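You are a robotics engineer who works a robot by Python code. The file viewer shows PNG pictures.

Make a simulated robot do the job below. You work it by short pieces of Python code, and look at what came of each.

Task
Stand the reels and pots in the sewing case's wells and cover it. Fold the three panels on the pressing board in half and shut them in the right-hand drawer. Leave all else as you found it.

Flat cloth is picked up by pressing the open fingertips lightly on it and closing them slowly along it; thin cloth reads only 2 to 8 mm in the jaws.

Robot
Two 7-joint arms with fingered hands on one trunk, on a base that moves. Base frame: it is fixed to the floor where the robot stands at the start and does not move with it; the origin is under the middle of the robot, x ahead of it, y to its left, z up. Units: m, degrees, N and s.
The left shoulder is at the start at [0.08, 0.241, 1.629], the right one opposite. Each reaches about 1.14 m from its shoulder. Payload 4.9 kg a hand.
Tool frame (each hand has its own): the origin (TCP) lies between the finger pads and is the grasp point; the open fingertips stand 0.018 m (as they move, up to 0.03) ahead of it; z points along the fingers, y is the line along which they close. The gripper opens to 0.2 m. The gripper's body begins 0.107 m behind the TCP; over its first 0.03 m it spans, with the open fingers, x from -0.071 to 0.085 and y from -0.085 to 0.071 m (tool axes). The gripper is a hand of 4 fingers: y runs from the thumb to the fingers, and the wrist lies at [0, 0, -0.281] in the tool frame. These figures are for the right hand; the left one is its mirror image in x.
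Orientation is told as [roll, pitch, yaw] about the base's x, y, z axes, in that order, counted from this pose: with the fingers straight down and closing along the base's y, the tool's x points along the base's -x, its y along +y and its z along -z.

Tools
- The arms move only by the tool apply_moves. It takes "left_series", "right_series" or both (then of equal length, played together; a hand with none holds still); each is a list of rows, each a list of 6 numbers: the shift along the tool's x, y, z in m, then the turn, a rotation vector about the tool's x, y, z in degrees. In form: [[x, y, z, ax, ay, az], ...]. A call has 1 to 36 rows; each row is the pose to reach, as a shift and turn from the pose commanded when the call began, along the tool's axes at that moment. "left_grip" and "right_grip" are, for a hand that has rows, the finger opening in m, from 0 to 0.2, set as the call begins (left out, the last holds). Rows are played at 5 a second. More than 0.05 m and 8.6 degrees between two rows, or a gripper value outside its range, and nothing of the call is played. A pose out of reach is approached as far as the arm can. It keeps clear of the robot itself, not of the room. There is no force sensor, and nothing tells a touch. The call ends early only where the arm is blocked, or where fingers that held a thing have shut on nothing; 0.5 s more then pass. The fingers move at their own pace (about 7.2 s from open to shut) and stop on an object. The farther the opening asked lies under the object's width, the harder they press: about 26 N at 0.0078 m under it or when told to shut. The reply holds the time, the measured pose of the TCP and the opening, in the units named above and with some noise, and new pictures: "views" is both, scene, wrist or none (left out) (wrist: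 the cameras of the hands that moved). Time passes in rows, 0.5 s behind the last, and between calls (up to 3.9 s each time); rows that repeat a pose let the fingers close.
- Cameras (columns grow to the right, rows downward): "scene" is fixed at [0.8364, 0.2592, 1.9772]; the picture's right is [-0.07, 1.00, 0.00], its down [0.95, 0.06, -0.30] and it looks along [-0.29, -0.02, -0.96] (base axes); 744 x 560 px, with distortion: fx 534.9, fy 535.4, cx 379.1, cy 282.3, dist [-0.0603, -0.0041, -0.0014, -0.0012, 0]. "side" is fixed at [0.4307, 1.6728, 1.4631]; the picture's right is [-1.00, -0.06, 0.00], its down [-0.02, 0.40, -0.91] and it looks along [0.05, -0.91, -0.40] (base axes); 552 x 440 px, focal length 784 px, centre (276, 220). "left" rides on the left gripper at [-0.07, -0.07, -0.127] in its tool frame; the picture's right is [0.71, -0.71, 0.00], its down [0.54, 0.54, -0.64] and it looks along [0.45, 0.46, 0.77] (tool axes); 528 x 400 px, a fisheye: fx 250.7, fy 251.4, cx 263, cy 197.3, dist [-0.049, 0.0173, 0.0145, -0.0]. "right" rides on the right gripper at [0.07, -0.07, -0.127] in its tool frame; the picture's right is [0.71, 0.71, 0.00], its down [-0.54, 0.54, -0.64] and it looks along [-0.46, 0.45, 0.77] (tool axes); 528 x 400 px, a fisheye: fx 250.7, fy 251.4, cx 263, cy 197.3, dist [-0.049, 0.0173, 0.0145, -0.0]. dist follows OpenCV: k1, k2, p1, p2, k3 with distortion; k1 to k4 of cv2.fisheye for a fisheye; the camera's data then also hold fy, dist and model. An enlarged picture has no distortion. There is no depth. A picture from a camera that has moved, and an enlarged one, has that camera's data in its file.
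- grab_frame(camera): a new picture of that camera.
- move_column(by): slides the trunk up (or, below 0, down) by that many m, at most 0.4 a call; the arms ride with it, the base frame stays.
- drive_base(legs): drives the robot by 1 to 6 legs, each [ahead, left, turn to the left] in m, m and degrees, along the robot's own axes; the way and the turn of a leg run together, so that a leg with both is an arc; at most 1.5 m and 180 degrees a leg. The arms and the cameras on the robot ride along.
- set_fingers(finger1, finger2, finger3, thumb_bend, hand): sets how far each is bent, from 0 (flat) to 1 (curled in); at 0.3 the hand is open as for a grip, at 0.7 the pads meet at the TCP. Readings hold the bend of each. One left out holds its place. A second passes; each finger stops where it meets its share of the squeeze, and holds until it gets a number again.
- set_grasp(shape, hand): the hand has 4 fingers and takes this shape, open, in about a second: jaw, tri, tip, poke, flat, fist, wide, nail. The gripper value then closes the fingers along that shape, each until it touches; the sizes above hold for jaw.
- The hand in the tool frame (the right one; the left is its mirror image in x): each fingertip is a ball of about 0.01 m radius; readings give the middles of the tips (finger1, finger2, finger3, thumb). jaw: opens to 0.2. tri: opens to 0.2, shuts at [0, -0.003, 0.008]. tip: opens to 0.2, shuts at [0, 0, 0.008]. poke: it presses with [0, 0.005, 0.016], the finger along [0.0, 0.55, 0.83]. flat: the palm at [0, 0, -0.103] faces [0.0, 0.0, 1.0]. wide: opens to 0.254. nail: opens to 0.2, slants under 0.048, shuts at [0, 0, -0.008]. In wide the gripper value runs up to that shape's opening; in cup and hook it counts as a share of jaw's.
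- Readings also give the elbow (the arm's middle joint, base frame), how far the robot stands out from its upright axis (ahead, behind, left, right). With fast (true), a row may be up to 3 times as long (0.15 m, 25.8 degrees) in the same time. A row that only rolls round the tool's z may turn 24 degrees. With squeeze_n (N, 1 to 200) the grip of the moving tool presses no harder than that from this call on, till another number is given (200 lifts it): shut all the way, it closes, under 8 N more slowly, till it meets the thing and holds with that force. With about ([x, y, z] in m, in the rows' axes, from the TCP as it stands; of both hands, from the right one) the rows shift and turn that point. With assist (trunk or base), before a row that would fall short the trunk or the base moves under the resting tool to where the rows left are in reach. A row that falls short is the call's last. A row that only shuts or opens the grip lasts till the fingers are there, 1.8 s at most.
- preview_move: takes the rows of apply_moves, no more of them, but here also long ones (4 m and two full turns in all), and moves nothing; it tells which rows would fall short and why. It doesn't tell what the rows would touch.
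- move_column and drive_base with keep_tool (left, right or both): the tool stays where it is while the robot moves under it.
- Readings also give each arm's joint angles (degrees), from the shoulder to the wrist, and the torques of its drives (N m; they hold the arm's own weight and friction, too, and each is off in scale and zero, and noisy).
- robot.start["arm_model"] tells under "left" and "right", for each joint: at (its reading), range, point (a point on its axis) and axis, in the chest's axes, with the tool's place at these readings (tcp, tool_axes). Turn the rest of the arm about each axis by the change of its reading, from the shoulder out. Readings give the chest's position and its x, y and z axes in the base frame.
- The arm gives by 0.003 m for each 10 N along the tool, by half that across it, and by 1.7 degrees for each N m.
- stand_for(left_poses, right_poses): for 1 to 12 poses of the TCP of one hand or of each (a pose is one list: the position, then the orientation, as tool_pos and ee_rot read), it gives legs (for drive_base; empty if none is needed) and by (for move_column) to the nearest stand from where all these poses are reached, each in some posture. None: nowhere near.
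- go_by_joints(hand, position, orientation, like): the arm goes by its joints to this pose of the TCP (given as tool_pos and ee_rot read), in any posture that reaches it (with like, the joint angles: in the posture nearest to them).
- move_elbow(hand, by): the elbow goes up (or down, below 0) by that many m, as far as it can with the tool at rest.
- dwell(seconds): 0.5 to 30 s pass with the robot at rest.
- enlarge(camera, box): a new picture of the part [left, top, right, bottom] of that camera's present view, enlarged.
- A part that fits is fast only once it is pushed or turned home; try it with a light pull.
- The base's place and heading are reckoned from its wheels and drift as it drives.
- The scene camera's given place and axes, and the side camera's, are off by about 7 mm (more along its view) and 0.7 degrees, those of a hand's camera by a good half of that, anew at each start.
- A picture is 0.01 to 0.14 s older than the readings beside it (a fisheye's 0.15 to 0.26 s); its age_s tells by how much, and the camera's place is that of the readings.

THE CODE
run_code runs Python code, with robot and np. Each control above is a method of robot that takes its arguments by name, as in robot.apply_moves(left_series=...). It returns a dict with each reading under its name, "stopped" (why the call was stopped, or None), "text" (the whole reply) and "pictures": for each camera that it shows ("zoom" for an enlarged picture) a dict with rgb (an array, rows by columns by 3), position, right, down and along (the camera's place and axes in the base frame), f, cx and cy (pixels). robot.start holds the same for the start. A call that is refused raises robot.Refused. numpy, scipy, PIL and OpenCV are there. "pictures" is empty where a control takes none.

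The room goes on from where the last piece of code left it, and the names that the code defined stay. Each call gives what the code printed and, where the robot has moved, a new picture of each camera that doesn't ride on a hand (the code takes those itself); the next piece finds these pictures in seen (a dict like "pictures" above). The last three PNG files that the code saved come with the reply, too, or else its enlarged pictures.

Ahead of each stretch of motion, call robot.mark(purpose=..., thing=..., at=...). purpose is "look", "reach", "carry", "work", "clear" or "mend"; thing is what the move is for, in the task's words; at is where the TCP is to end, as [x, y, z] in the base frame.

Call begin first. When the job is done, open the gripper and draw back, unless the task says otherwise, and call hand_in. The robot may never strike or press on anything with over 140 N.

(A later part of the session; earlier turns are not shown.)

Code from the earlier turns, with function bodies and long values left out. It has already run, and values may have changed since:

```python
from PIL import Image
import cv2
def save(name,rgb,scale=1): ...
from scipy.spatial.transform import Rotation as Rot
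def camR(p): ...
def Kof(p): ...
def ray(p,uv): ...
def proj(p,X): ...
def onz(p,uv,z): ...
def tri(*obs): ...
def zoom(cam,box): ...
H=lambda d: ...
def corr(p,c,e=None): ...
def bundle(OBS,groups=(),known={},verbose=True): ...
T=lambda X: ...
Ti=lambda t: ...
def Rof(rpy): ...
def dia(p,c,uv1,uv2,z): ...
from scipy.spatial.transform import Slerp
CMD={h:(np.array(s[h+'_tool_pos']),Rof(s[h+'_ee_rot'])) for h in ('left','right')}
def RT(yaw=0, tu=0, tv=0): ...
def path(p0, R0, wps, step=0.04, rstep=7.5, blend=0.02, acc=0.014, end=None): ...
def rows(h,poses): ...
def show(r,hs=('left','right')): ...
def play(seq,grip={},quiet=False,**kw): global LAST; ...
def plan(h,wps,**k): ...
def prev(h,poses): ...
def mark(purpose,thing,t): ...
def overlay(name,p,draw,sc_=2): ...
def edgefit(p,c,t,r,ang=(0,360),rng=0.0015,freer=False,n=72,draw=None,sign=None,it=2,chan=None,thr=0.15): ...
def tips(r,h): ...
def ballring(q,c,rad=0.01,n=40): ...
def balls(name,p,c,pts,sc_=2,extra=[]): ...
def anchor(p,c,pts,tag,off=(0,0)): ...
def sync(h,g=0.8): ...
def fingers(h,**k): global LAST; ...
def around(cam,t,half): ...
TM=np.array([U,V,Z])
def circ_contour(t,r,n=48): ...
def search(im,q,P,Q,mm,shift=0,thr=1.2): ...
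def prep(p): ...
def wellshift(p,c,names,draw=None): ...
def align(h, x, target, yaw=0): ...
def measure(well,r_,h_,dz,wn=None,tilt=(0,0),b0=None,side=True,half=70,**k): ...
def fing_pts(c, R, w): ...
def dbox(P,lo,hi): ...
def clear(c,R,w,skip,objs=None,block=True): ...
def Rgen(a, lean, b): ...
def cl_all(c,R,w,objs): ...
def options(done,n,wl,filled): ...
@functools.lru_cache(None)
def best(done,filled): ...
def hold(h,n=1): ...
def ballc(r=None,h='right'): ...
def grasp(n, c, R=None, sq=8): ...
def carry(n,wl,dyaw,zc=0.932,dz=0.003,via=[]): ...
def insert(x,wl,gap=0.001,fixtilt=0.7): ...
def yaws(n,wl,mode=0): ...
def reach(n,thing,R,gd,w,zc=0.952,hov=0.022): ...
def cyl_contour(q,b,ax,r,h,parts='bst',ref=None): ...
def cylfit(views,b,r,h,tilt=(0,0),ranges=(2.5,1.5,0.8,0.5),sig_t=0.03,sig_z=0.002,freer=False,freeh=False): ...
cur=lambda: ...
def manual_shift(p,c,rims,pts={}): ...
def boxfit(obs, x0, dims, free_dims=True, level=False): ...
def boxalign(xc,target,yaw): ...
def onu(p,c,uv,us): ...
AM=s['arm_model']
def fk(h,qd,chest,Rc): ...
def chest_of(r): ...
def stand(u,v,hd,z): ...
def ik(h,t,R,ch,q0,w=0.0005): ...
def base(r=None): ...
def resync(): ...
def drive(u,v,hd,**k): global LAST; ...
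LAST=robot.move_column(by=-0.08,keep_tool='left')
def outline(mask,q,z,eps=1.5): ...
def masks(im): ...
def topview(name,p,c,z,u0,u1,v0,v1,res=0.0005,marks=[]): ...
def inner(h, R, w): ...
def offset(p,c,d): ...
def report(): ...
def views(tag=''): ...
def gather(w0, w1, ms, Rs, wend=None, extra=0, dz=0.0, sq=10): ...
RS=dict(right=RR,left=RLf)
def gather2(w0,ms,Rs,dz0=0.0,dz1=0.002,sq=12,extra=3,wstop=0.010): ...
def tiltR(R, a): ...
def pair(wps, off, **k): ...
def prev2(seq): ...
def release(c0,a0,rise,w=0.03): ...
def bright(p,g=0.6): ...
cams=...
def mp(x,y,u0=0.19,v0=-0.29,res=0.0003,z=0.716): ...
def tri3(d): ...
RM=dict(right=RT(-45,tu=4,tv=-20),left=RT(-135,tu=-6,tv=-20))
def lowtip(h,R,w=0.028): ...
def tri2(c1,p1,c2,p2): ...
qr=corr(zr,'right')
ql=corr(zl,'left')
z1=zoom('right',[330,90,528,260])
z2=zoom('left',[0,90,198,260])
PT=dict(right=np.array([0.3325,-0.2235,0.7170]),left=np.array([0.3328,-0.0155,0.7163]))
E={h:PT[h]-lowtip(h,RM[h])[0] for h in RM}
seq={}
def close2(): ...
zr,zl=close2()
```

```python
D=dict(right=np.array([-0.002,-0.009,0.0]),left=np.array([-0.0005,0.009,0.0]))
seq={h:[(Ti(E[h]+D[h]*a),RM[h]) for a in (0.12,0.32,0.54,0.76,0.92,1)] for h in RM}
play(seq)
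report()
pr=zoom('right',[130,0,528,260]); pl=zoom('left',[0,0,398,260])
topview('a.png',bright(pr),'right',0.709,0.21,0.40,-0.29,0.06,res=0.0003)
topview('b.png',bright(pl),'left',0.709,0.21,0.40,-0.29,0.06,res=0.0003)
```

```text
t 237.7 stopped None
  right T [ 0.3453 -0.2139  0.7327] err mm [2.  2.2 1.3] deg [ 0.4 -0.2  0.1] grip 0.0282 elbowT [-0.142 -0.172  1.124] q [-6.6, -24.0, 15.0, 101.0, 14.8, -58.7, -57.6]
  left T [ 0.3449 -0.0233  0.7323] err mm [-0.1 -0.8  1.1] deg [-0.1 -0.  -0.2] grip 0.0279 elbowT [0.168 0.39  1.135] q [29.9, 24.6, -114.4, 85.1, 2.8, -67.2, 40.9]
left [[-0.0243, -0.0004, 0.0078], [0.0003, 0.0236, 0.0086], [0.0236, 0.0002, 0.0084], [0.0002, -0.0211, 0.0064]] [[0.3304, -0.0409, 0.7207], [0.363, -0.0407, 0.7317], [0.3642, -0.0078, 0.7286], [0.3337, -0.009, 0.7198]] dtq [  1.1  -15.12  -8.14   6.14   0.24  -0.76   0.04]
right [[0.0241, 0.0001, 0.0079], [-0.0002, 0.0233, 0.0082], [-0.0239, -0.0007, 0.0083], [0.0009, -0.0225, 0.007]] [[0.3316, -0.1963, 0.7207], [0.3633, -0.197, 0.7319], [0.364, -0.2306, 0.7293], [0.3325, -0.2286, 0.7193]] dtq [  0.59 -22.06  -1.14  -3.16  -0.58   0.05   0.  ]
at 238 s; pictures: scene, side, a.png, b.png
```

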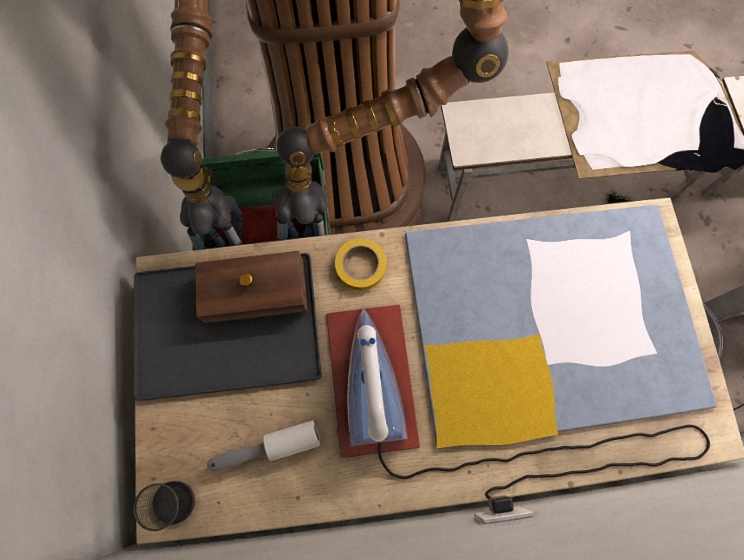

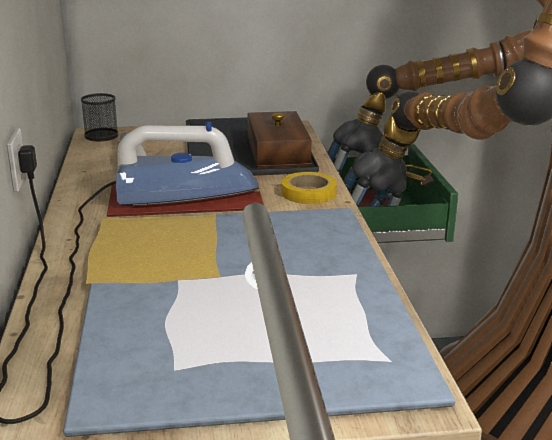

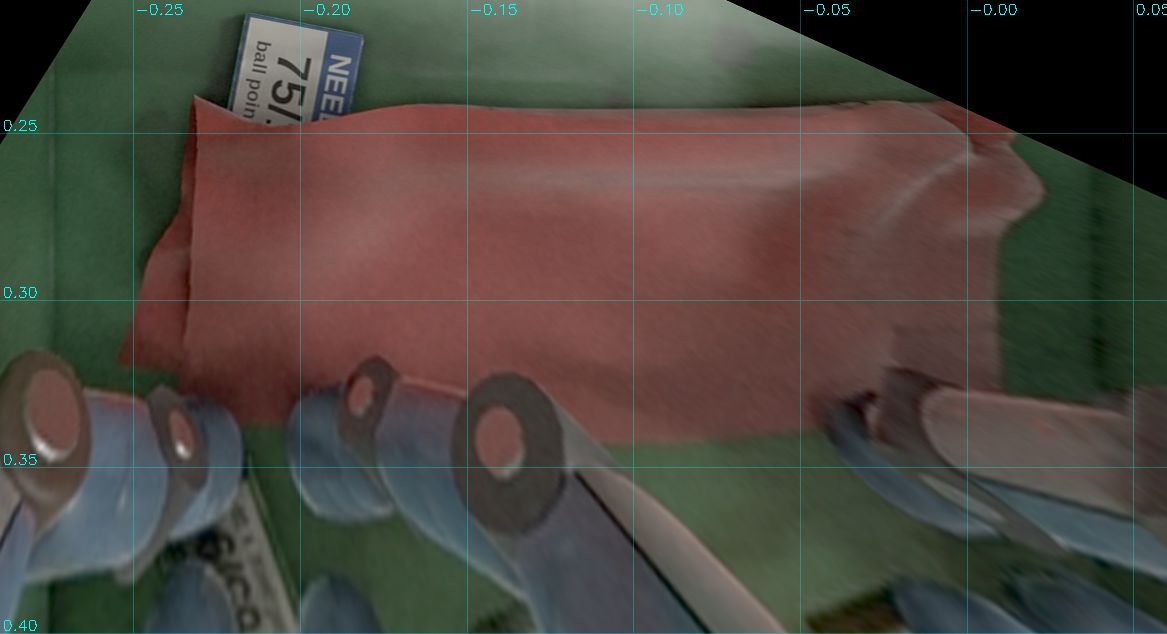

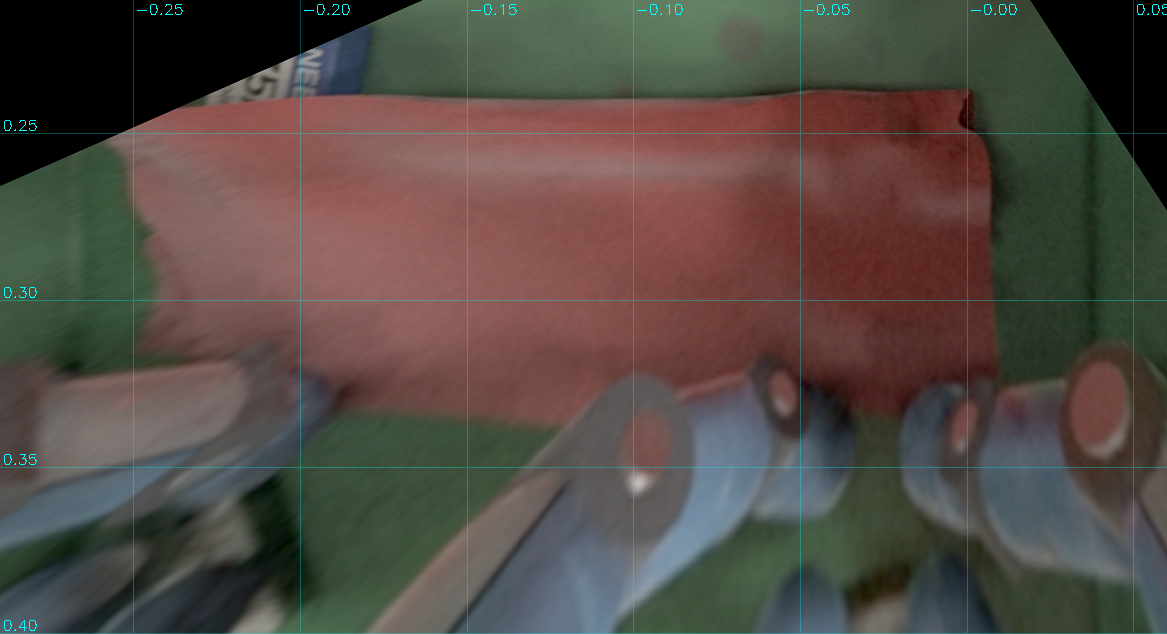

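```python
zr,zl=close2()
z1=zoom('right',[400,190,500,290]); z2=zoom('left',[28,190,128,290])
save('c.png',np.hstack([bright(z1)['rgb'],bright(z2)['rgb']]),1.2)
```

```text
at 238 s; pictures: a.png, b.png, c.png
```

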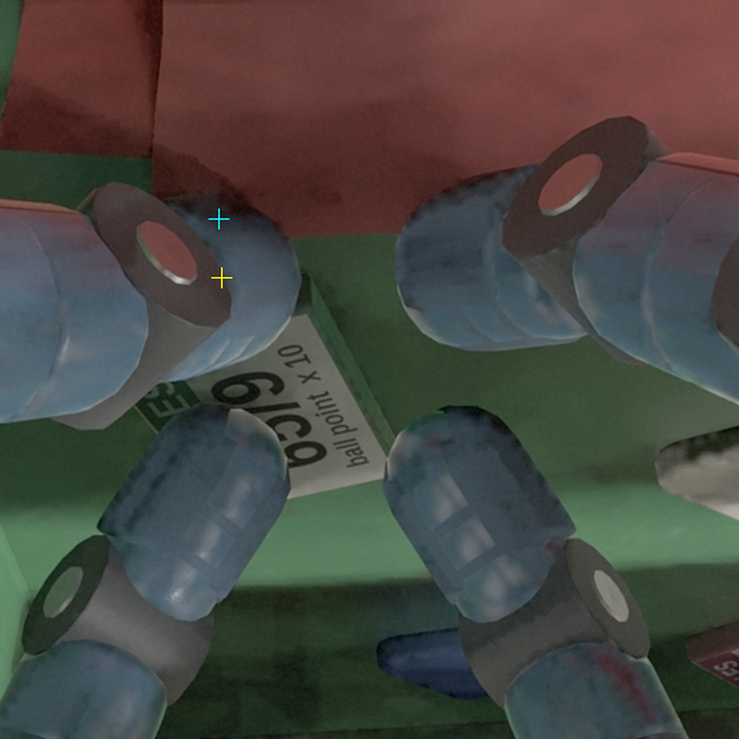

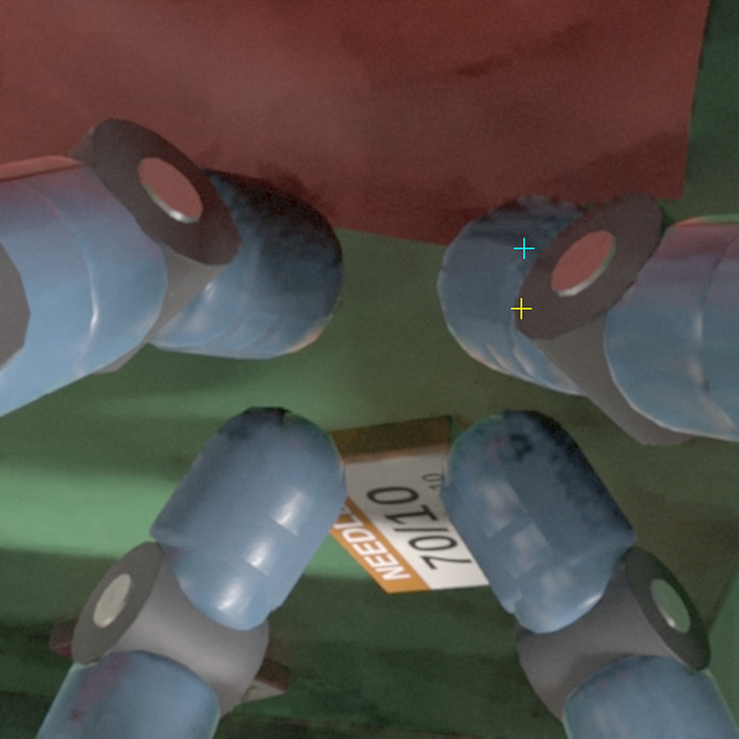

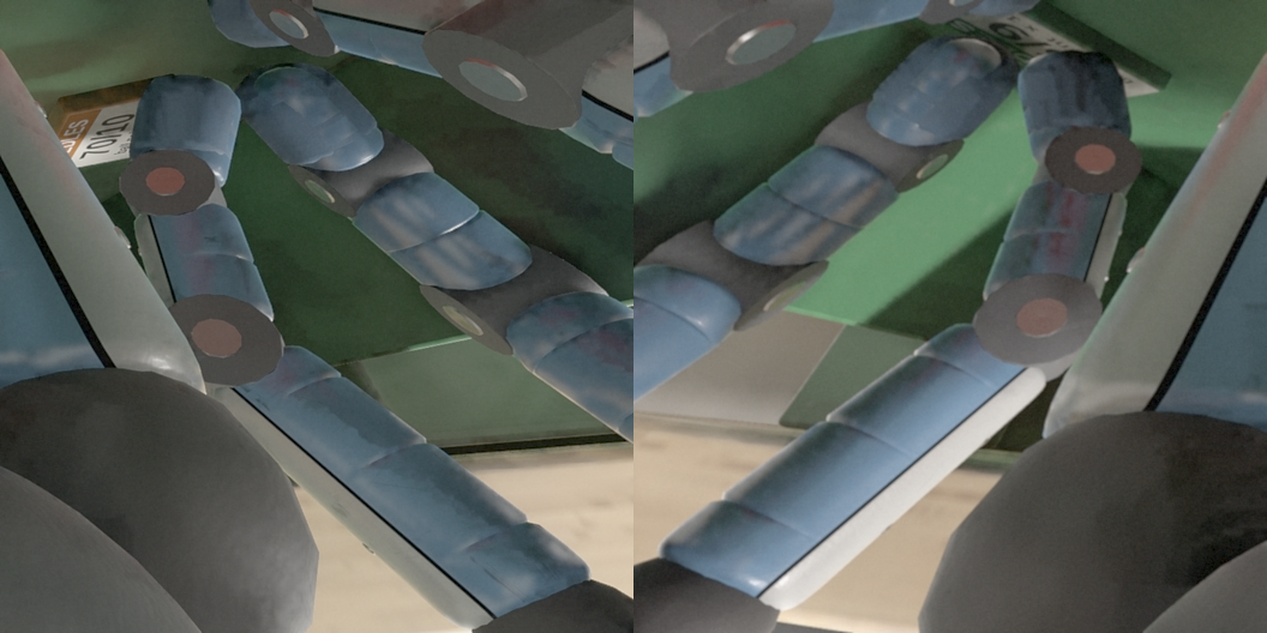

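```python
R1=dict(right=RT(-45,tu=1.5,tv=-20),left=RT(-135,tu=-5.5,tv=-20))
D2=dict(right=np.array([-0.005,-0.010,0.0003]),left=np.array([0.0,0.004,0.0003]))
seq={}
for h in RM:
    sl=Slerp([0,1],Rot.from_matrix([RM[h],R1[h]])); L=[]
    for a in (0.15,0.38,0.62,0.85,1,1):
        R=sl(a).as_matrix(); L.append((Ti(PT[h]+D[h]+D2[h]*a-lowtip(h,R)[0]),R))
    seq[h]=L
play(seq)
report()
mark('clear','red panel',np.array([0.32,-0.21,0.81]))
seq={h:plan(h,[(T(CMD[h][0])+[0,0,0.012],None),(np.array([0.318,T(CMD[h][0])[1]+(0.006 if h=='right' else -0.004),0.815]),tiltR(RS[h],20))],step=0.02,rstep=3,acc=0.006,blend=0.006) for h in RM}
play(seq)
pr=zoom('right',[180,0,500,220]); pl=zoom('left',[28,0,348,220])
topview('a.png',bright(pr),'right',0.709,0.21,0.40,-0.29,0.06,res=0.0003)
topview('b.png',bright(pl),'left',0.709,0.21,0.40,-0.29,0.06,res=0.0003)
```

```text
t 239.4 stopped None
  right T [ 0.3431 -0.2185  0.7322] err mm [4.5 7.2 1.2] deg [ 0.1 -0.3 -0.3] grip 0.0274 elbowT [-0.147 -0.17   1.125] q [-6.0, -24.6, 13.5, 101.6, 10.6, -57.6, -54.5]
  left T [ 0.3443 -0.0209  0.7334] err mm [-0.7 -2.3  2. ] deg [0.4 0.  0.6] grip 0.0272 elbowT [0.167 0.387 1.133] q [29.5, 24.2, -113.7, 85.2, 2.4, -68.7, 41.3]
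left [[-0.0243, -0.0004, 0.0078], [0.0003, 0.0236, 0.0086], [0.0236, 0.0002, 0.0084], [0.0003, -0.023, 0.0079]] [[0.3302, -0.0385, 0.7215], [0.3628, -0.0379, 0.7325], [0.3633, -0.005, 0.7299], [0.3323, -0.0053, 0.7191]] dtq [  3.08 -13.25  -7.89   2.9   -0.19  -3.53  -0.33]
right [[0.0241, 0.0001, 0.0079], [-0.0002, 0.0233, 0.0082], [-0.0237, 0.0007, 0.0093], [-0.0001, -0.0228, 0.0082]] [[0.3298, -0.2011, 0.7194], [0.3615, -0.2021, 0.7307], [0.3626, -0.2346, 0.729], [0.3309, -0.2344, 0.7185]] dtq [  5.31 -25.16   4.69  -4.59  -3.6   -0.16  -0.4 ]
t 241.5 stopped None
  right T [ 0.3185 -0.2201  0.8132] err mm [ 0.5 -0.4 -1.8] deg [ 0.4 -0.1  0.2] grip 0.0293 elbowT [-0.188 -0.161  1.141] q [-3.3, -30.2, 8.0, 116.7, -0.7, -66.3, -46.8]
  left T [ 0.3182 -0.0225  0.8145] err mm [ 0.2  0.1 -0.5] deg [ 0.3  0.1 -0.1] grip 0.0286 elbowT [0.164 0.356 1.13 ] q [20.7, 22.0, -104.5, 93.7, 0.8, -92.3, 39.9]
at 241 s; pictures: scene, side, a.png, b.png
```

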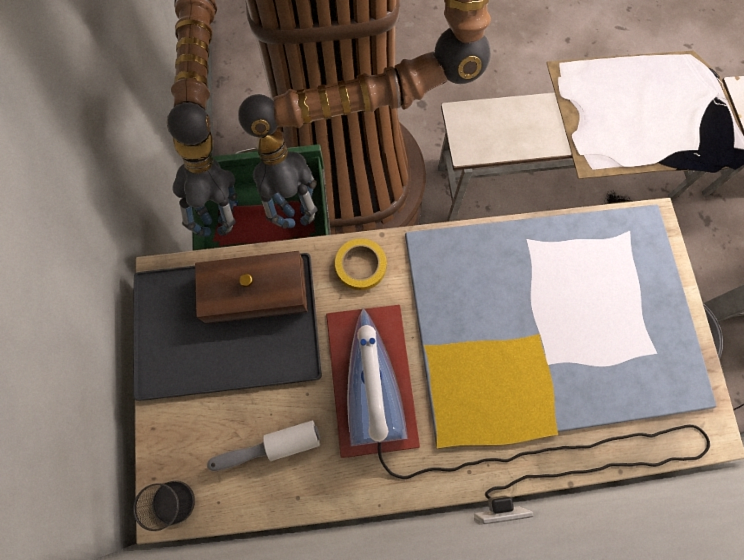

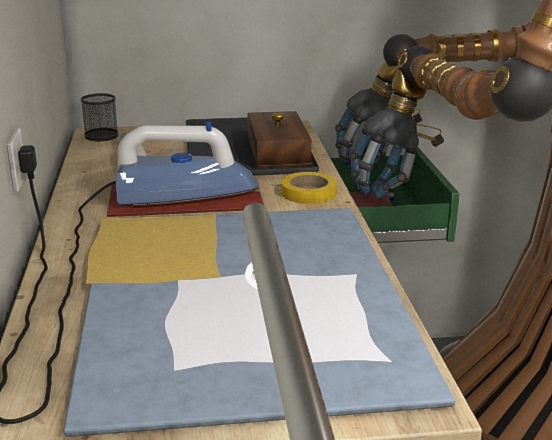

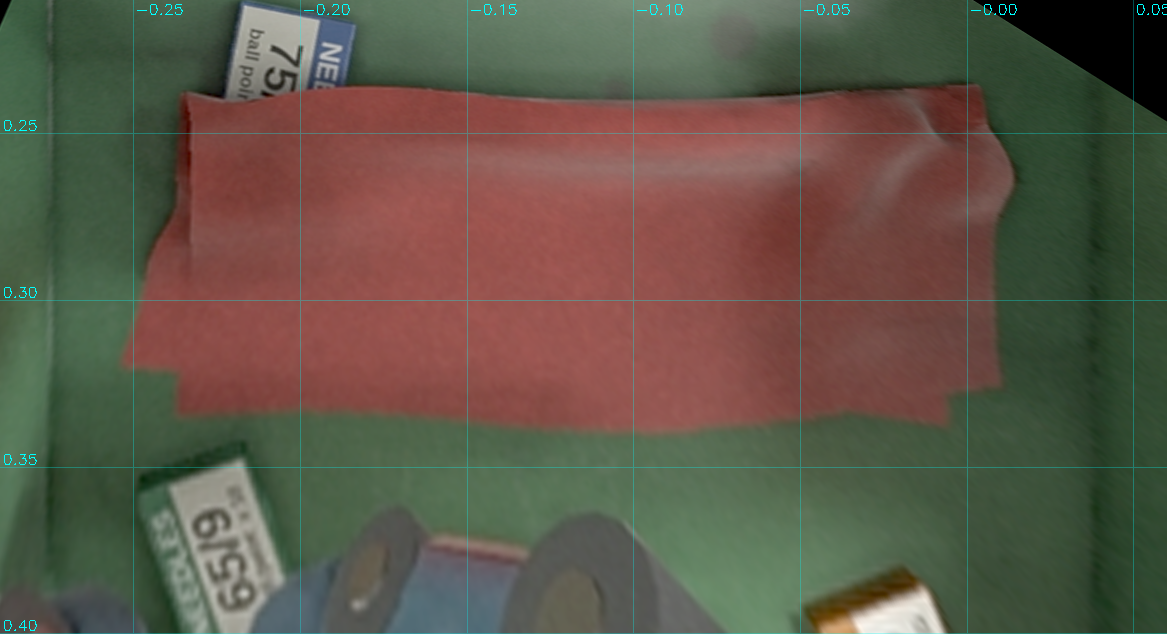

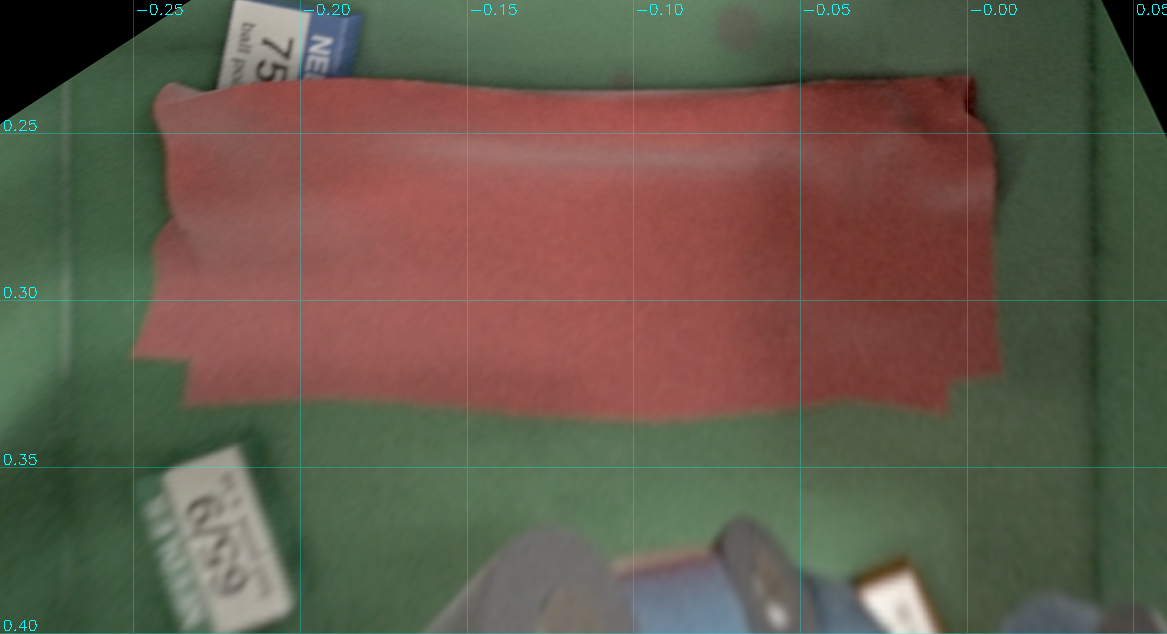

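```python
ps=zoom('scene',[400,200,700,470])
topview('a.png',ps,'scene',0.874,0.43,0.93,0.18,0.78,res=0.0006)
q=corr(ps,'scene'); M=masks(ps['rgb'])
from scipy.spatial import cKDTree
from scipy.optimize import minimize
def corners(O):
    c=O.mean(0); d=O-c; d=d/np.abs(d).max(0)
    return {k:O[np.argmax(d@np.array(s))] for k,s in dict(NR=(-1,-1),NL=(-1,1),FR=(1,-1),FL=(1,1)).items()}
def refl(P,u0,th,v0):
    n=np.array([np.cos(th),np.sin(th)]); return P-2*((P-[u0,v0])@n)[...,None]*n
def bestfold(O,name=''):
    C=corners(O); v0=O[:,1].mean(); tr=cKDTree(O)
    f1=lambda x:sum(np.sum((refl(C[a],x[0],x[1],v0)-C[b])**2) for a,b in (('NR','FR'),('NL','FL')))
    f2=lambda x:np.mean(tr.query(refl(O,x[0],x[1],v0))[0]**2)
    out=[]
    for f in (f1,f2):
        x=minimize(lambda x:1e4*f(x),[O[:,0].mean(),0],method='Nelder-Mead').x; out.append(x)
        print(name,'u0 %.4f at v %.3f, turn %.1f deg'%(x[0],v0,np.degrees(x[1])),'corner gaps',[(1e3*(refl(C[a],x[0],x[1],v0)-C[b])).round(0) for a,b in (('NR','FR'),('NL','FL'))],'outline rms %.1f'%(1e3*np.sqrt(f2(x))))
    print({k:v.round(4) for k,v in C.items()})
    return C,out,v0
OW=outline(M['white'],q,0.874); OY=outline(M['yellow'],q,0.874)
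CW,fw,vw=bestfold(OW,'white'); CY,fy,vy=bestfold(OY,'yellow')
for O,u_ in ((OW,fw[0][0]),(OY,fy[0][0])):
    for du in (-0.035,0,0.035):
        s=O[np.abs(O[:,0]-u_-du)<0.003]; print(round(u_+du,3),s[:,1].min().round(4),s[:,1].max().round(4))
```

```text
white u0 0.6128 at v 0.596, turn -2.1 deg corner gaps [array([-2.,  0.]), array([2., 3.])] outline rms 12.3
white u0 0.6206 at v 0.596, turn -3.2 deg corner gaps [array([ 9., -5.]), array([21., -3.])] outline rms 6.0
{'NR': array([0.4713, 0.4875]), 'NL': array([0.4775, 0.7249]), 'FR': array([0.7476, 0.4773]), 'FL': array([0.7555, 0.7117])}
yellow u0 0.7838 at v 0.346, turn -1.5 deg corner gaps [array([0., 2.]), array([-0., -3.])] outline rms 5.7
yellow u0 0.7874 at v 0.346, turn -2.0 deg corner gaps [array([6., 0.]), array([ 9., -4.])] outline rms 2.6
{'NR': array([0.6778, 0.227 ]), 'NL': array([0.6841, 0.469 ]), 'FR': array([0.8829, 0.2193]), 'FL': array([0.8903, 0.466 ])}
0.578 0.4748 0.7157
0.613 0.4676 0.7132
0.648 0.4676 0.7069
0.749 0.2279 0.4744
0.784 0.2263 0.476
0.819 0.2265 0.4732
at 241 s; pictures: a.png
```

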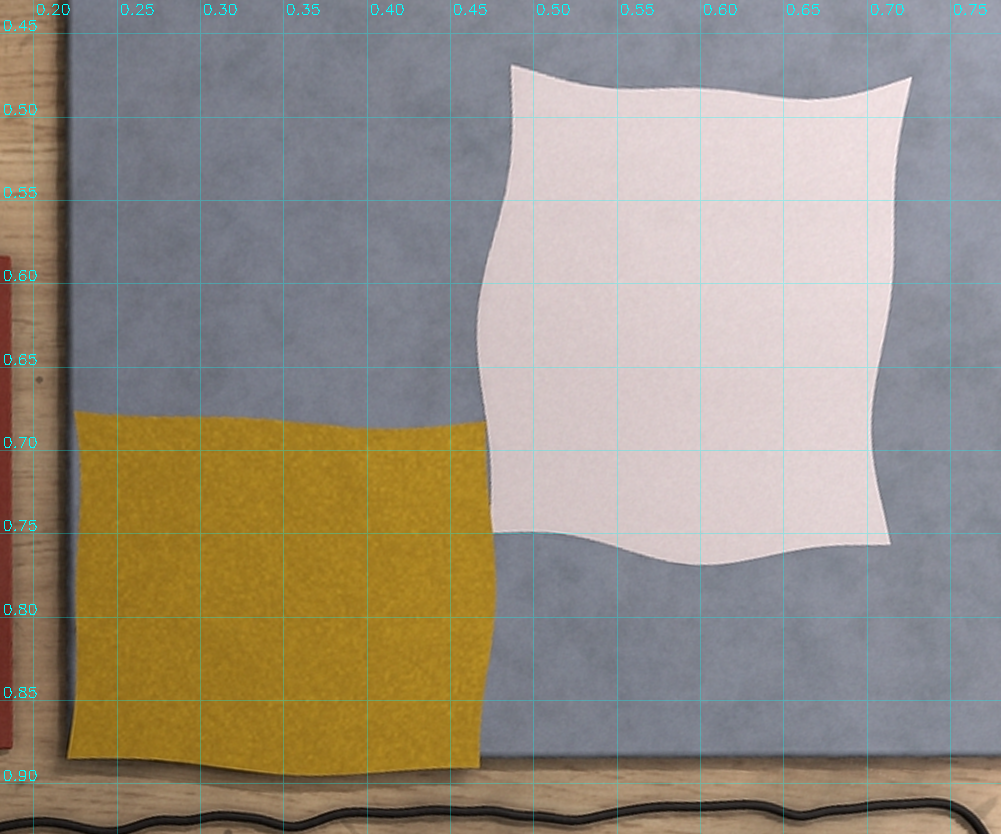

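```python
qn={h:np.array(LAST[h+'_joint angles']) for h in ('left','right')}
print(AM['right']['range'])
qb=dict(right=np.array([-15,34,-40,65,17,-96,5.]),left=np.array([51,78,-128,90,69,-57,7.]))
RW=dict(right=RT(-45-2.3,tu=-6),left=RT(-135-2.3,tu=6))
for st in ((0.06,0.14,10,1.548),(0.04,0.14,12,1.548),(0.03,0.14,15,1.548),(0.06,0.13,15,1.548)):
    ch=stand(*st); print(st)
    for nm,tr_,tl_ in (('white open',(0.611,0.465,0.892),(0.619,0.716,0.892)),('white shut',(0.611,0.489,0.892),(0.619,0.692,0.892)),('white up',(0.60,0.489,1.03),(0.61,0.692,1.03)),('yellow',(0.782,0.24,0.892),(0.787,0.47,0.892)),('yellow up',(0.77,0.25,1.0),(0.77,0.46,1.0))):
        print('  ',nm,ik('right',tr_,RW['right'],ch,qb['right']),ik('left',tl_,RW['left'],ch,qb['left']))
```

```text
[[-107.0, 107.0], [-66.0, 124.0], [-147.0, 147.0], [2.0, 147.0], [-164.0, 164.0], [-115.0, 115.0], [-172.0, 172.0]]
(0.06, 0.14, 10, 1.548)
   white open (array([-26.,  42., -40.,  50.,  23., -91.,  23.]), np.float64(0.0), array([0.43, 0.13, 1.24])) (array([  56.,   78., -127.,   81.,   75.,  -54.,  -21.]), np.float64(0.0), array([0.31, 0.77, 1.43]))
   white shut (array([-30.,  46., -39.,  43.,  25., -88.,  23.]), np.float64(0.0), array([0.43, 0.16, 1.26])) (array([  55.,   78., -128.,   83.,   74.,  -55.,  -17.]), np.float64(0.0), array([0.31, 0.77, 1.43]))
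   white up (array([ -25.,   46.,  -40.,   64.,   26., -107.,   28.]), np.float64(0.0), array([0.45, 0.14, 1.26])) (array([  58.,   93., -126.,   98.,   83.,  -57.,  -14.]), np.float64(0.0), array([0.3 , 0.79, 1.55]))
   yellow (array([ -1.,  38., -39.,  58.,  18., -93.,   1.]), np.float64(0.0), array([ 0.47, -0.  ,  1.22])) (array([  21.,   76., -125.,   60.,   89.,  -56.,  -12.]), np.float64(0.0), array([0.48, 0.58, 1.42]))
   yellow up (array([   1.,   39.,  -39.,   72.,   20., -108.,    3.]), np.float64(0.0), array([ 0.48, -0.01,  1.22])) (array([  26.,   87., -124.,   77.,   90.,  -60.,   -4.]), np.float64(0.0), array([0.48, 0.62, 1.5 ]))
(0.04, 0.14, 12, 1.548)
   white open (array([-24.,  43., -40.,  49.,  23., -91.,  22.]), np.float64(0.0), array([0.42, 0.13, 1.24])) (array([  50.,   78., -127.,   76.,   78.,  -54.,  -24.]), np.float64(0.0), array([0.3 , 0.76, 1.43]))
   white shut (array([-28.,  47., -39.,  41.,  25., -87.,  22.]), np.float64(0.0), array([0.42, 0.16, 1.27])) (array([  49.,   78., -127.,   78.,   77.,  -54.,  -20.]), np.float64(0.0), array([0.31, 0.75, 1.43]))
   white up (array([ -23.,   47.,  -39.,   63.,   26., -107.,   27.]), np.float64(0.0), array([0.44, 0.14, 1.26])) (array([  53.,   93., -125.,   93.,   85.,  -58.,  -16.]), np.float64(0.0), array([0.29, 0.78, 1.55]))
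   yellow (array([  1.,  39., -39.,  55.,  19., -92.,  -0.]), np.float64(0.0), array([0.47, 0.  , 1.22])) (array([  15.,   74., -124.,   51.,   93.,  -57.,  -18.]), np.float64(0.0), array([0.46, 0.55, 1.41]))
   yellow up (array([   3.,   40.,  -39.,   70.,   20., -107.,    2.]), np.float64(0.0), array([ 0.47, -0.01,  1.23])) (array([  21.,   86., -124.,   70.,   93.,  -61.,   -9.]), np.float64(0.0), array([0.46, 0.6 , 1.5 ]))
(0.03, 0.14, 15, 1.548)
   white open (array([-20.,  42., -39.,  51.,  23., -92.,  22.]), np.float64(0.0), array([0.42, 0.13, 1.24])) (array([  44.,   77., -126.,   71.,   81.,  -54.,  -26.]), np.float64(0.0), array([0.3 , 0.74, 1.43]))
   white shut (array([-24.,  45., -39.,  44.,  25., -88.,  22.]), np.float64(0.0), array([0.42, 0.16, 1.26])) (array([  43.,   77., -126.,   74.,   80.,  -54.,  -22.]), np.float64(0.0), array([0.3 , 0.74, 1.43]))
   white up (array([ -19.,   46.,  -39.,   65.,   25., -108.,   27.]), np.float64(0.0), array([0.44, 0.14, 1.26])) (array([  47.,   92., -125.,   89.,   87.,  -58.,  -18.]), np.float64(0.0), array([0.28, 0.77, 1.54]))
   yellow (array([  5.,  38., -39.,  57.,  19., -93.,  -1.]), np.float64(0.0), array([0.46, 0.01, 1.22])) (array([   7.,   73., -124.,   42.,   98.,  -58.,  -24.]), np.float64(0.0), array([0.45, 0.52, 1.4 ]))
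   yellow up (array([   7.,   39.,  -39.,   72.,   20., -107.,    2.]), np.float64(0.0), array([ 0.47, -0.  ,  1.22])) (array([  15.,   85., -123.,   64.,   96.,  -61.,  -12.]), np.float64(0.0), array([0.45, 0.58, 1.49]))
(0.06, 0.13, 15, 1.548)
   white open (array([-21.,  40., -40.,  54.,  22., -93.,  25.]), np.float64(0.0), array([0.44, 0.12, 1.23])) (array([  48.,   78., -127.,   76.,   78.,  -54.,  -24.]), np.float64(0.0), array([0.3 , 0.75, 1.43]))
   white shut (array([-25.,  44., -39.,  47.,  24., -90.,  25.]), np.float64(0.0), array([0.44, 0.15, 1.25])) (array([  47.,   78., -127.,   78.,   77.,  -55.,  -21.]), np.float64(0.0), array([0.31, 0.75, 1.43]))
   white up (array([ -20.,   44.,  -39.,   67.,   25., -109.,   29.]), np.float64(0.0), array([0.46, 0.13, 1.25])) (array([  51.,   93., -125.,   94.,   85.,  -58.,  -17.]), np.float64(0.0), array([0.29, 0.78, 1.55]))
   yellow (array([  5.,  35., -39.,  63.,  17., -95.,   1.]), np.float64(0.0), array([ 0.47, -0.01,  1.2 ])) (array([  13.,   75., -124.,   53.,   92.,  -57.,  -17.]), np.float64(0.0), array([0.47, 0.55, 1.41]))
   yellow up (array([   6.,   36.,  -39.,   76.,   18., -110.,    4.]), np.float64(0.0), array([ 0.48, -0.01,  1.21])) (array([  19.,   86., -124.,   72.,   93.,  -61.,   -8.]), np.float64(0.0), array([0.46, 0.6 , 1.5 ]))
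at 241 s; pictures: none, as the robot has not moved
```

```python
FST=(0.04,0.13,13.0); DST=(-0.08,0.095,0.0)
def carryover(t,R,frm,to):
    # the pose (table frame) that, with the base at 'to', stands to the robot as (t,R) does with the base at 'frm'
    a=np.radians(to[2]-frm[2]); Q=Rot.from_rotvec([0,0,a]).as_matrix()
    return Q@(np.array(t)-[frm[0],frm[1],0])+[to[0],to[1],0],Q@R
b0=base(); print(b0)
HV=dict(right=(0.603,0.465,0.95),left=(0.611,0.716,0.95))
seq={}
for h in RW:
    t,R=carryover(HV[h],RW[h],FST,b0); print(h,t.round(3))
    s=T(CMD[h][0]); o=-0.11 if h=='right' else 0.11
    seq[h]=plan(h,[((0.30,s[1],0.925),tiltR(RS[h],22)),((0.35,0.16+o,0.965),tiltR(R,18)),(t,R)],step=0.042,blend=0.05,acc=0.012)
    print(len(seq[h]))
n=max(len(v) for v in seq.values())
def resample(L,n,p0):
    P=np.array([p0[0]]+[p for p,_ in L]); sl=Slerp(np.arange(len(P)),Rot.from_matrix([p0[1]]+[R for _,R in L]))
    xs=np.linspace(0,len(P)-1,n+1)[1:]
    return [(np.array([np.interp(x,np.arange(len(P)),P[:,k]) for k in range(3)]),sl(x).as_matrix()) for x in xs]
seq={h:resample(v,n,CMD[h]) for h,v in seq.items()}
prev2(seq)
for i in range(0,n,2): print(T(seq['right'][i][0]).round(3),T(seq['left'][i][0]).round(3))
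```

```text
[-0.0795  0.0947  0.05  ]
right [0.544 0.295 0.95 ]
21
left [0.608 0.538 0.95 ]
22
22 every row is in reach
left fingertips at the last pose, as now bent (base frame): [[0.482, 0.626, 0.941], [0.516, 0.623, 0.941], [0.518, 0.657, 0.944], [0.485, 0.659, 0.944]]
right fingertips at the last pose, as now bent (base frame): [[0.465, 0.407, 0.941], [0.499, 0.404, 0.941], [0.496, 0.37, 0.945], [0.462, 0.373, 0.945]]
[ 0.317 -0.22   0.821] [ 0.317 -0.023  0.822]
[ 0.31  -0.22   0.862] [ 0.309 -0.023  0.871]
[ 0.305 -0.201  0.918] [0.305 0.007 0.927]
[ 0.316 -0.136  0.937] [0.319 0.087 0.94 ]
[ 0.329 -0.061  0.948] [0.333 0.169 0.951]
[0.344 0.013 0.959] [0.349 0.25  0.962]
[0.375 0.08  0.963] [0.395 0.317 0.962]
[0.422 0.14  0.959] [0.453 0.377 0.959]
[0.469 0.2   0.956] [0.511 0.437 0.956]
[0.514 0.257 0.952] [0.569 0.497 0.952]
[0.54 0.29 0.95] [0.603 0.533 0.95 ]
at 241 s; pictures: scene, side
```

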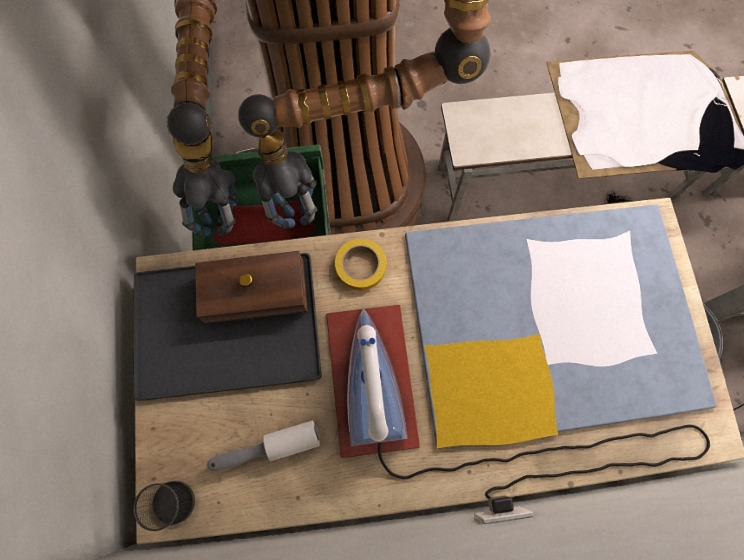

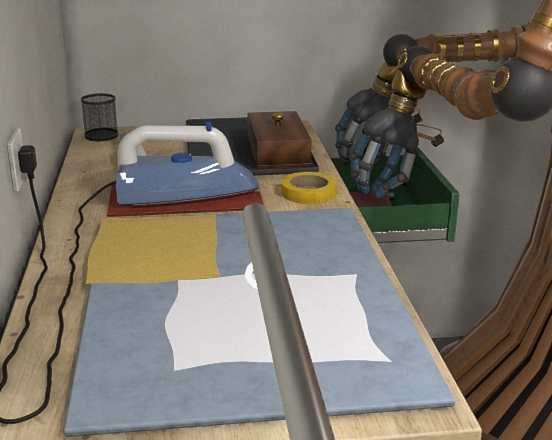

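```python
mark('reach','white panel',np.array([0.611,0.465,0.892]))
play(seq,{'left':0.08,'right':0.08})
drive(*FST)
pr=robot.grab_frame(camera='right')['pictures']['right']; pl=robot.grab_frame(camera='left')['pictures']['left']
topview('a.png',pr,'right',0.874,0.43,0.83,0.38,0.82,res=0.0005)
topview('b.png',pl,'left',0.874,0.43,0.83,0.38,0.82,res=0.0005)
```

```text
t 247.0 stopped None
  right T [0.5439 0.295  0.9505] err mm [-0.3  0.   0.5] deg [ 0.2 -0.2  0.1] grip 0.0803 elbowT [0.274 0.005 1.225] q [-25.0, 39.1, -29.7, 61.8, 15.6, -101.5, 20.8]
  left T [0.6092 0.5379 0.9497] err mm [ 0.9  0.1 -0.3] deg [-0.1 -0.1 -0.2] grip 0.0805 elbowT [0.261 0.677 1.41 ] q [57.7, 73.9, -113.1, 84.1, 68.7, -68.1, -24.9]
leg [ 0.123  0.022 12.95 ] base [ 0.038   0.1288 12.65  ] None [0.0206, 0.1439, 1.5487]
t 249.1 stopped None
  left T [0.6104 0.7165 0.9491] err mm [0. 0. 0.] deg [0. 0. 0.] grip 0.0805 elbowT [0.239 0.772 1.41 ] q [57.7, 73.9, -113.1, 84.2, 68.7, -68.1, -24.9]
  right T [0.6022 0.4656 0.9505] err mm [0. 0. 0.] deg [0. 0. 0.] grip 0.0803 elbowT [0.404 0.121 1.225] q [-25.0, 39.2, -29.7, 61.8, 15.6, -101.5, 20.8]
at 249 s; pictures: scene, side, a.png, b.png
```

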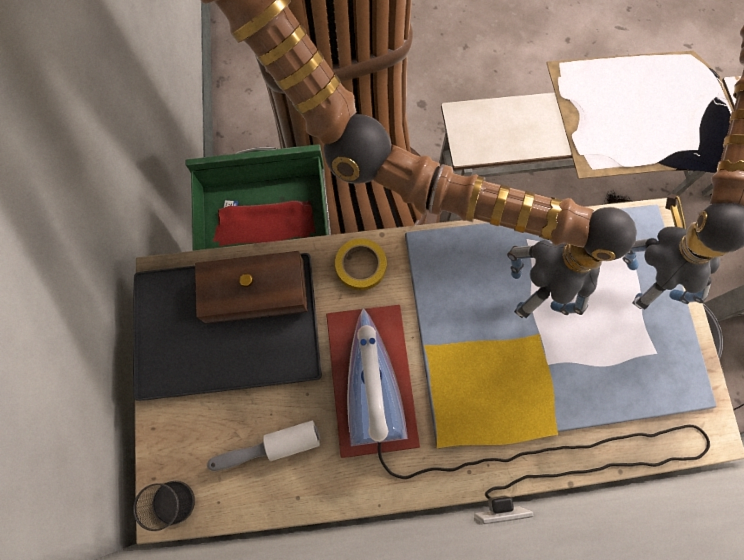

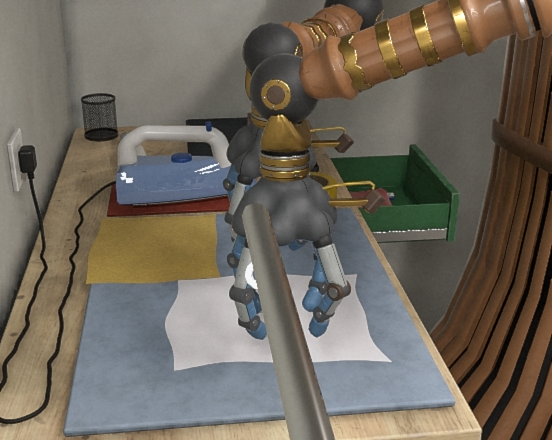

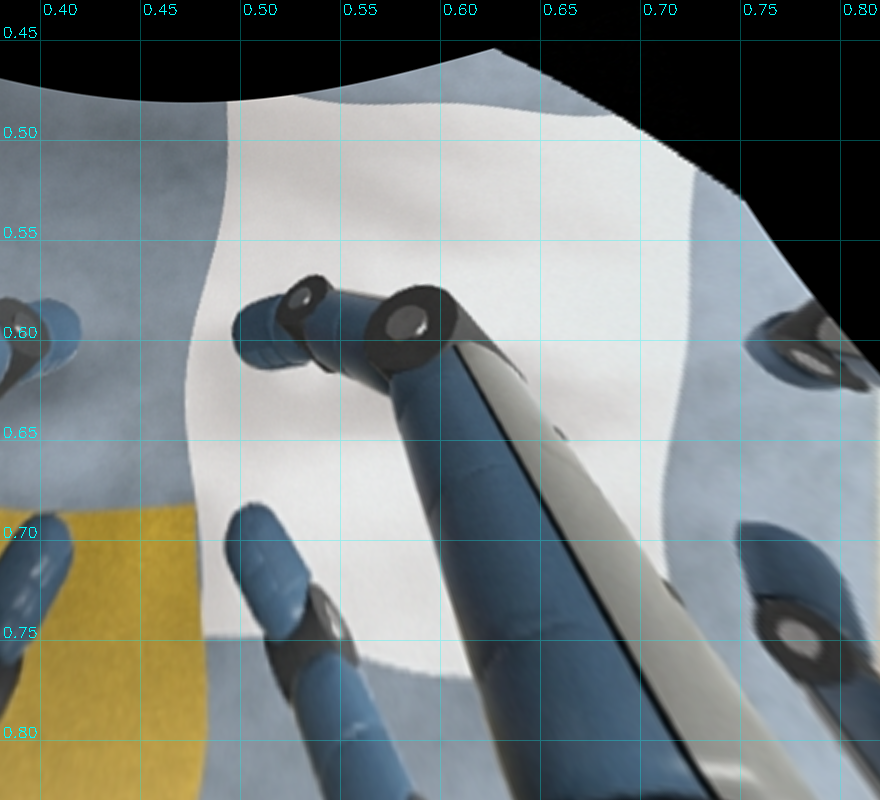

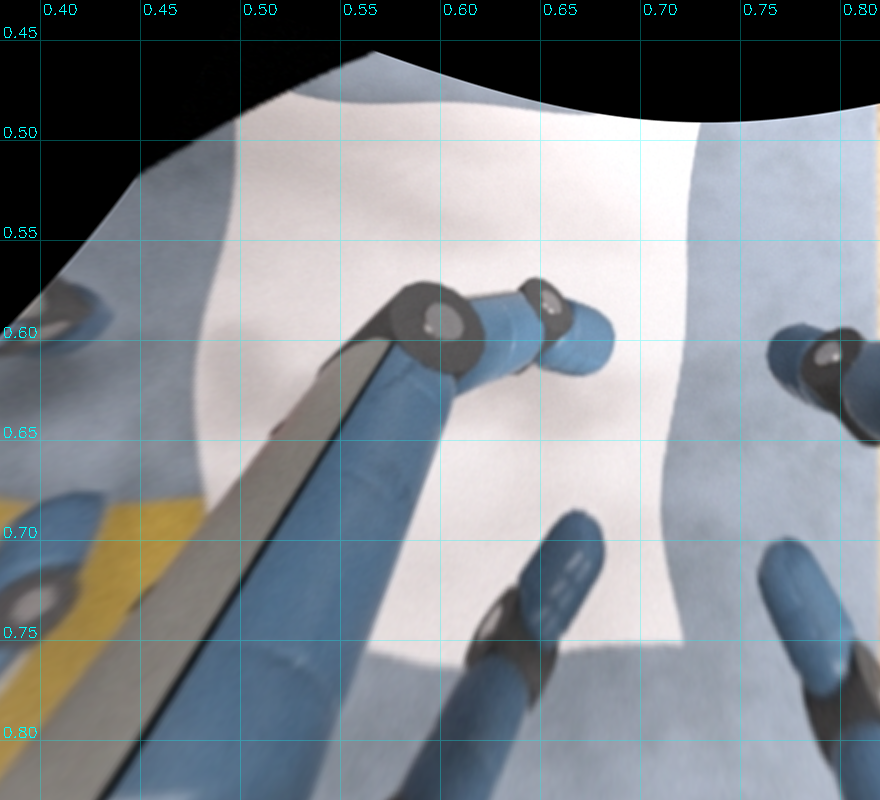

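```python
RS=dict(right=RT(-45-1.9,tu=-6),left=RT(-135-1.9,tu=6))
MS=dict(right=np.array([0.6105,0.5045,0.8802]),left=np.array([0.616,0.690,0.8802]))
def setdown(MS,RS,w,n=7):
    seq={}
    for h in MS:
        e=MS[h]-inner(h,RS[h],w); s=T(CMD[h][0]); L=[]; sl=Slerp([0,1],Rot.from_matrix([CMD[h][1],RS[h]]))
        for i in range(1,n+1):
            a=min(1,i/(n-2)); a=a*a*(3-2*a); b=i/n; b=1-(1-b*b*(3-2*b))**1.25
            L.append((Ti(np.r_[s[:2]+(e-s)[:2]*a,s[2]+(e-s)[2]*b]),sl(a).as_matrix()))
        seq[h]=L
    return seq
play(setdown(MS,RS,0.08),{'left':0.08,'right':0.08},squeeze_n=12)
report()
s0=around('side',np.array([0.615,0.6,0.88]),130); c0=zoom('scene',[490,200,700,400])
gather(0.08,0.05,MS,RS,sq=12)
report()
s1=around('side',np.array([0.615,0.6,0.88]),130); c1=zoom('scene',[490,200,700,400])
save('a.png',np.hstack([s0['rgb'],s1['rgb']]),1.3)
save('b.png',np.hstack([robot.grab_frame(camera=c)['pictures'][c]['rgb'] for c in ('right','left')]),1.5)
topview('a1.png',c0,'scene',0.874,0.43,0.80,0.42,0.78,res=0.0005); topview('a2.png',c1,'scene',0.874,0.43,0.80,0.42,0.78,res=0.0005)
im=np.hstack([np.array(Image.open('a1.png')),np.array(Image.open('a2.png'))]); A=np.array(Image.open('a.png')); B=np.array(Image.open('b.png'))
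save('a.png',A,1); save('b.png',B,1); save('c.png',im,1)
```

```text
t 250.9 stopped None
  right T [0.6092 0.4702 0.8952] err mm [-0.1  0.   3.4] deg [ 0.6 -0.1 -0.2] grip 0.0802 elbowT [0.403 0.136 1.235] q [-27.2, 40.7, -29.2, 50.5, 15.9, -92.0, 19.5]
  left T [0.6164 0.723  0.895 ] err mm [-0.8 -1.3  3.2] deg [-0.1  0.   0.1] grip 0.08 elbowT [0.254 0.752 1.377] q [54.9, 69.5, -114.2, 75.5, 67.6, -64.3, -27.9]
left [[-0.0493, -0.0003, 0.0081], [-0.0001, 0.0493, 0.0077], [0.0501, -0.0005, 0.0082], [0.0004, -0.0502, 0.0081]] [[0.5802, 0.6904, 0.8835], [0.6501, 0.6879, 0.8836], [0.6526, 0.7583, 0.8904], [0.5823, 0.7605, 0.8907]] dtq [ 0.9  -0.85 -2.07  0.38 -0.23 -0.23 -0.01]
right [[0.0496, 0.0004, 0.0079], [-0.0016, 0.0489, 0.0077], [-0.0491, -0.0001, 0.0083], [0.0, -0.0497, 0.0085]] [[0.5757, 0.5059, 0.8838], [0.6461, 0.5015, 0.8846], [0.6426, 0.4336, 0.8904], [0.5728, 0.4357, 0.8899]] dtq [-0.26  0.59 -1.1  -2.55  0.13  0.   -0.07]
t 252.6 stopped None
  right T [0.6099 0.4796 0.8932] err mm [ 0.2 -1.1  2.5] deg [ 0.3 -0.  -0.2] grip 0.0494 elbowT [0.404 0.148 1.245] q [-28.7, 42.6, -28.9, 46.7, 16.4, -90.6, 19.5]
  left T [0.6158 0.7135 0.8927] err mm [-1.  -0.3  2. ] deg [0.2 0.1 0.1] grip 0.0499 elbowT [0.256 0.75  1.375] q [54.6, 69.2, -114.4, 76.5, 66.5, -64.7, -26.3]
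left [[-0.0333, -0.0002, 0.0067], [0.0002, 0.031, 0.0078], [0.0336, -0.0001, 0.0076], [-0.0002, -0.0349, 0.0078]] [[0.5914, 0.6917, 0.8836], [0.6372, 0.692, 0.8825], [0.6403, 0.7373, 0.8876], [0.5918, 0.7395, 0.8877]] dtq [ 0.06 -0.8  -0.63  1.58  0.28  0.22 -0.1 ]
right [[0.0317, -0.0003, 0.007], [-0.0001, 0.0322, 0.0079], [-0.0341, 0.0003, 0.0084], [-0.0001, -0.0354, 0.0083]] [[0.5881, 0.5018, 0.8839], [0.6336, 0.5006, 0.8832], [0.6334, 0.4541, 0.8873], [0.5841, 0.4548, 0.8874]] dtq [-1.34  2.81 -1.25 -1.47  0.31  0.32 -0.01]
at 253 s; pictures: scene, side, a.png, b.png, c.png
```

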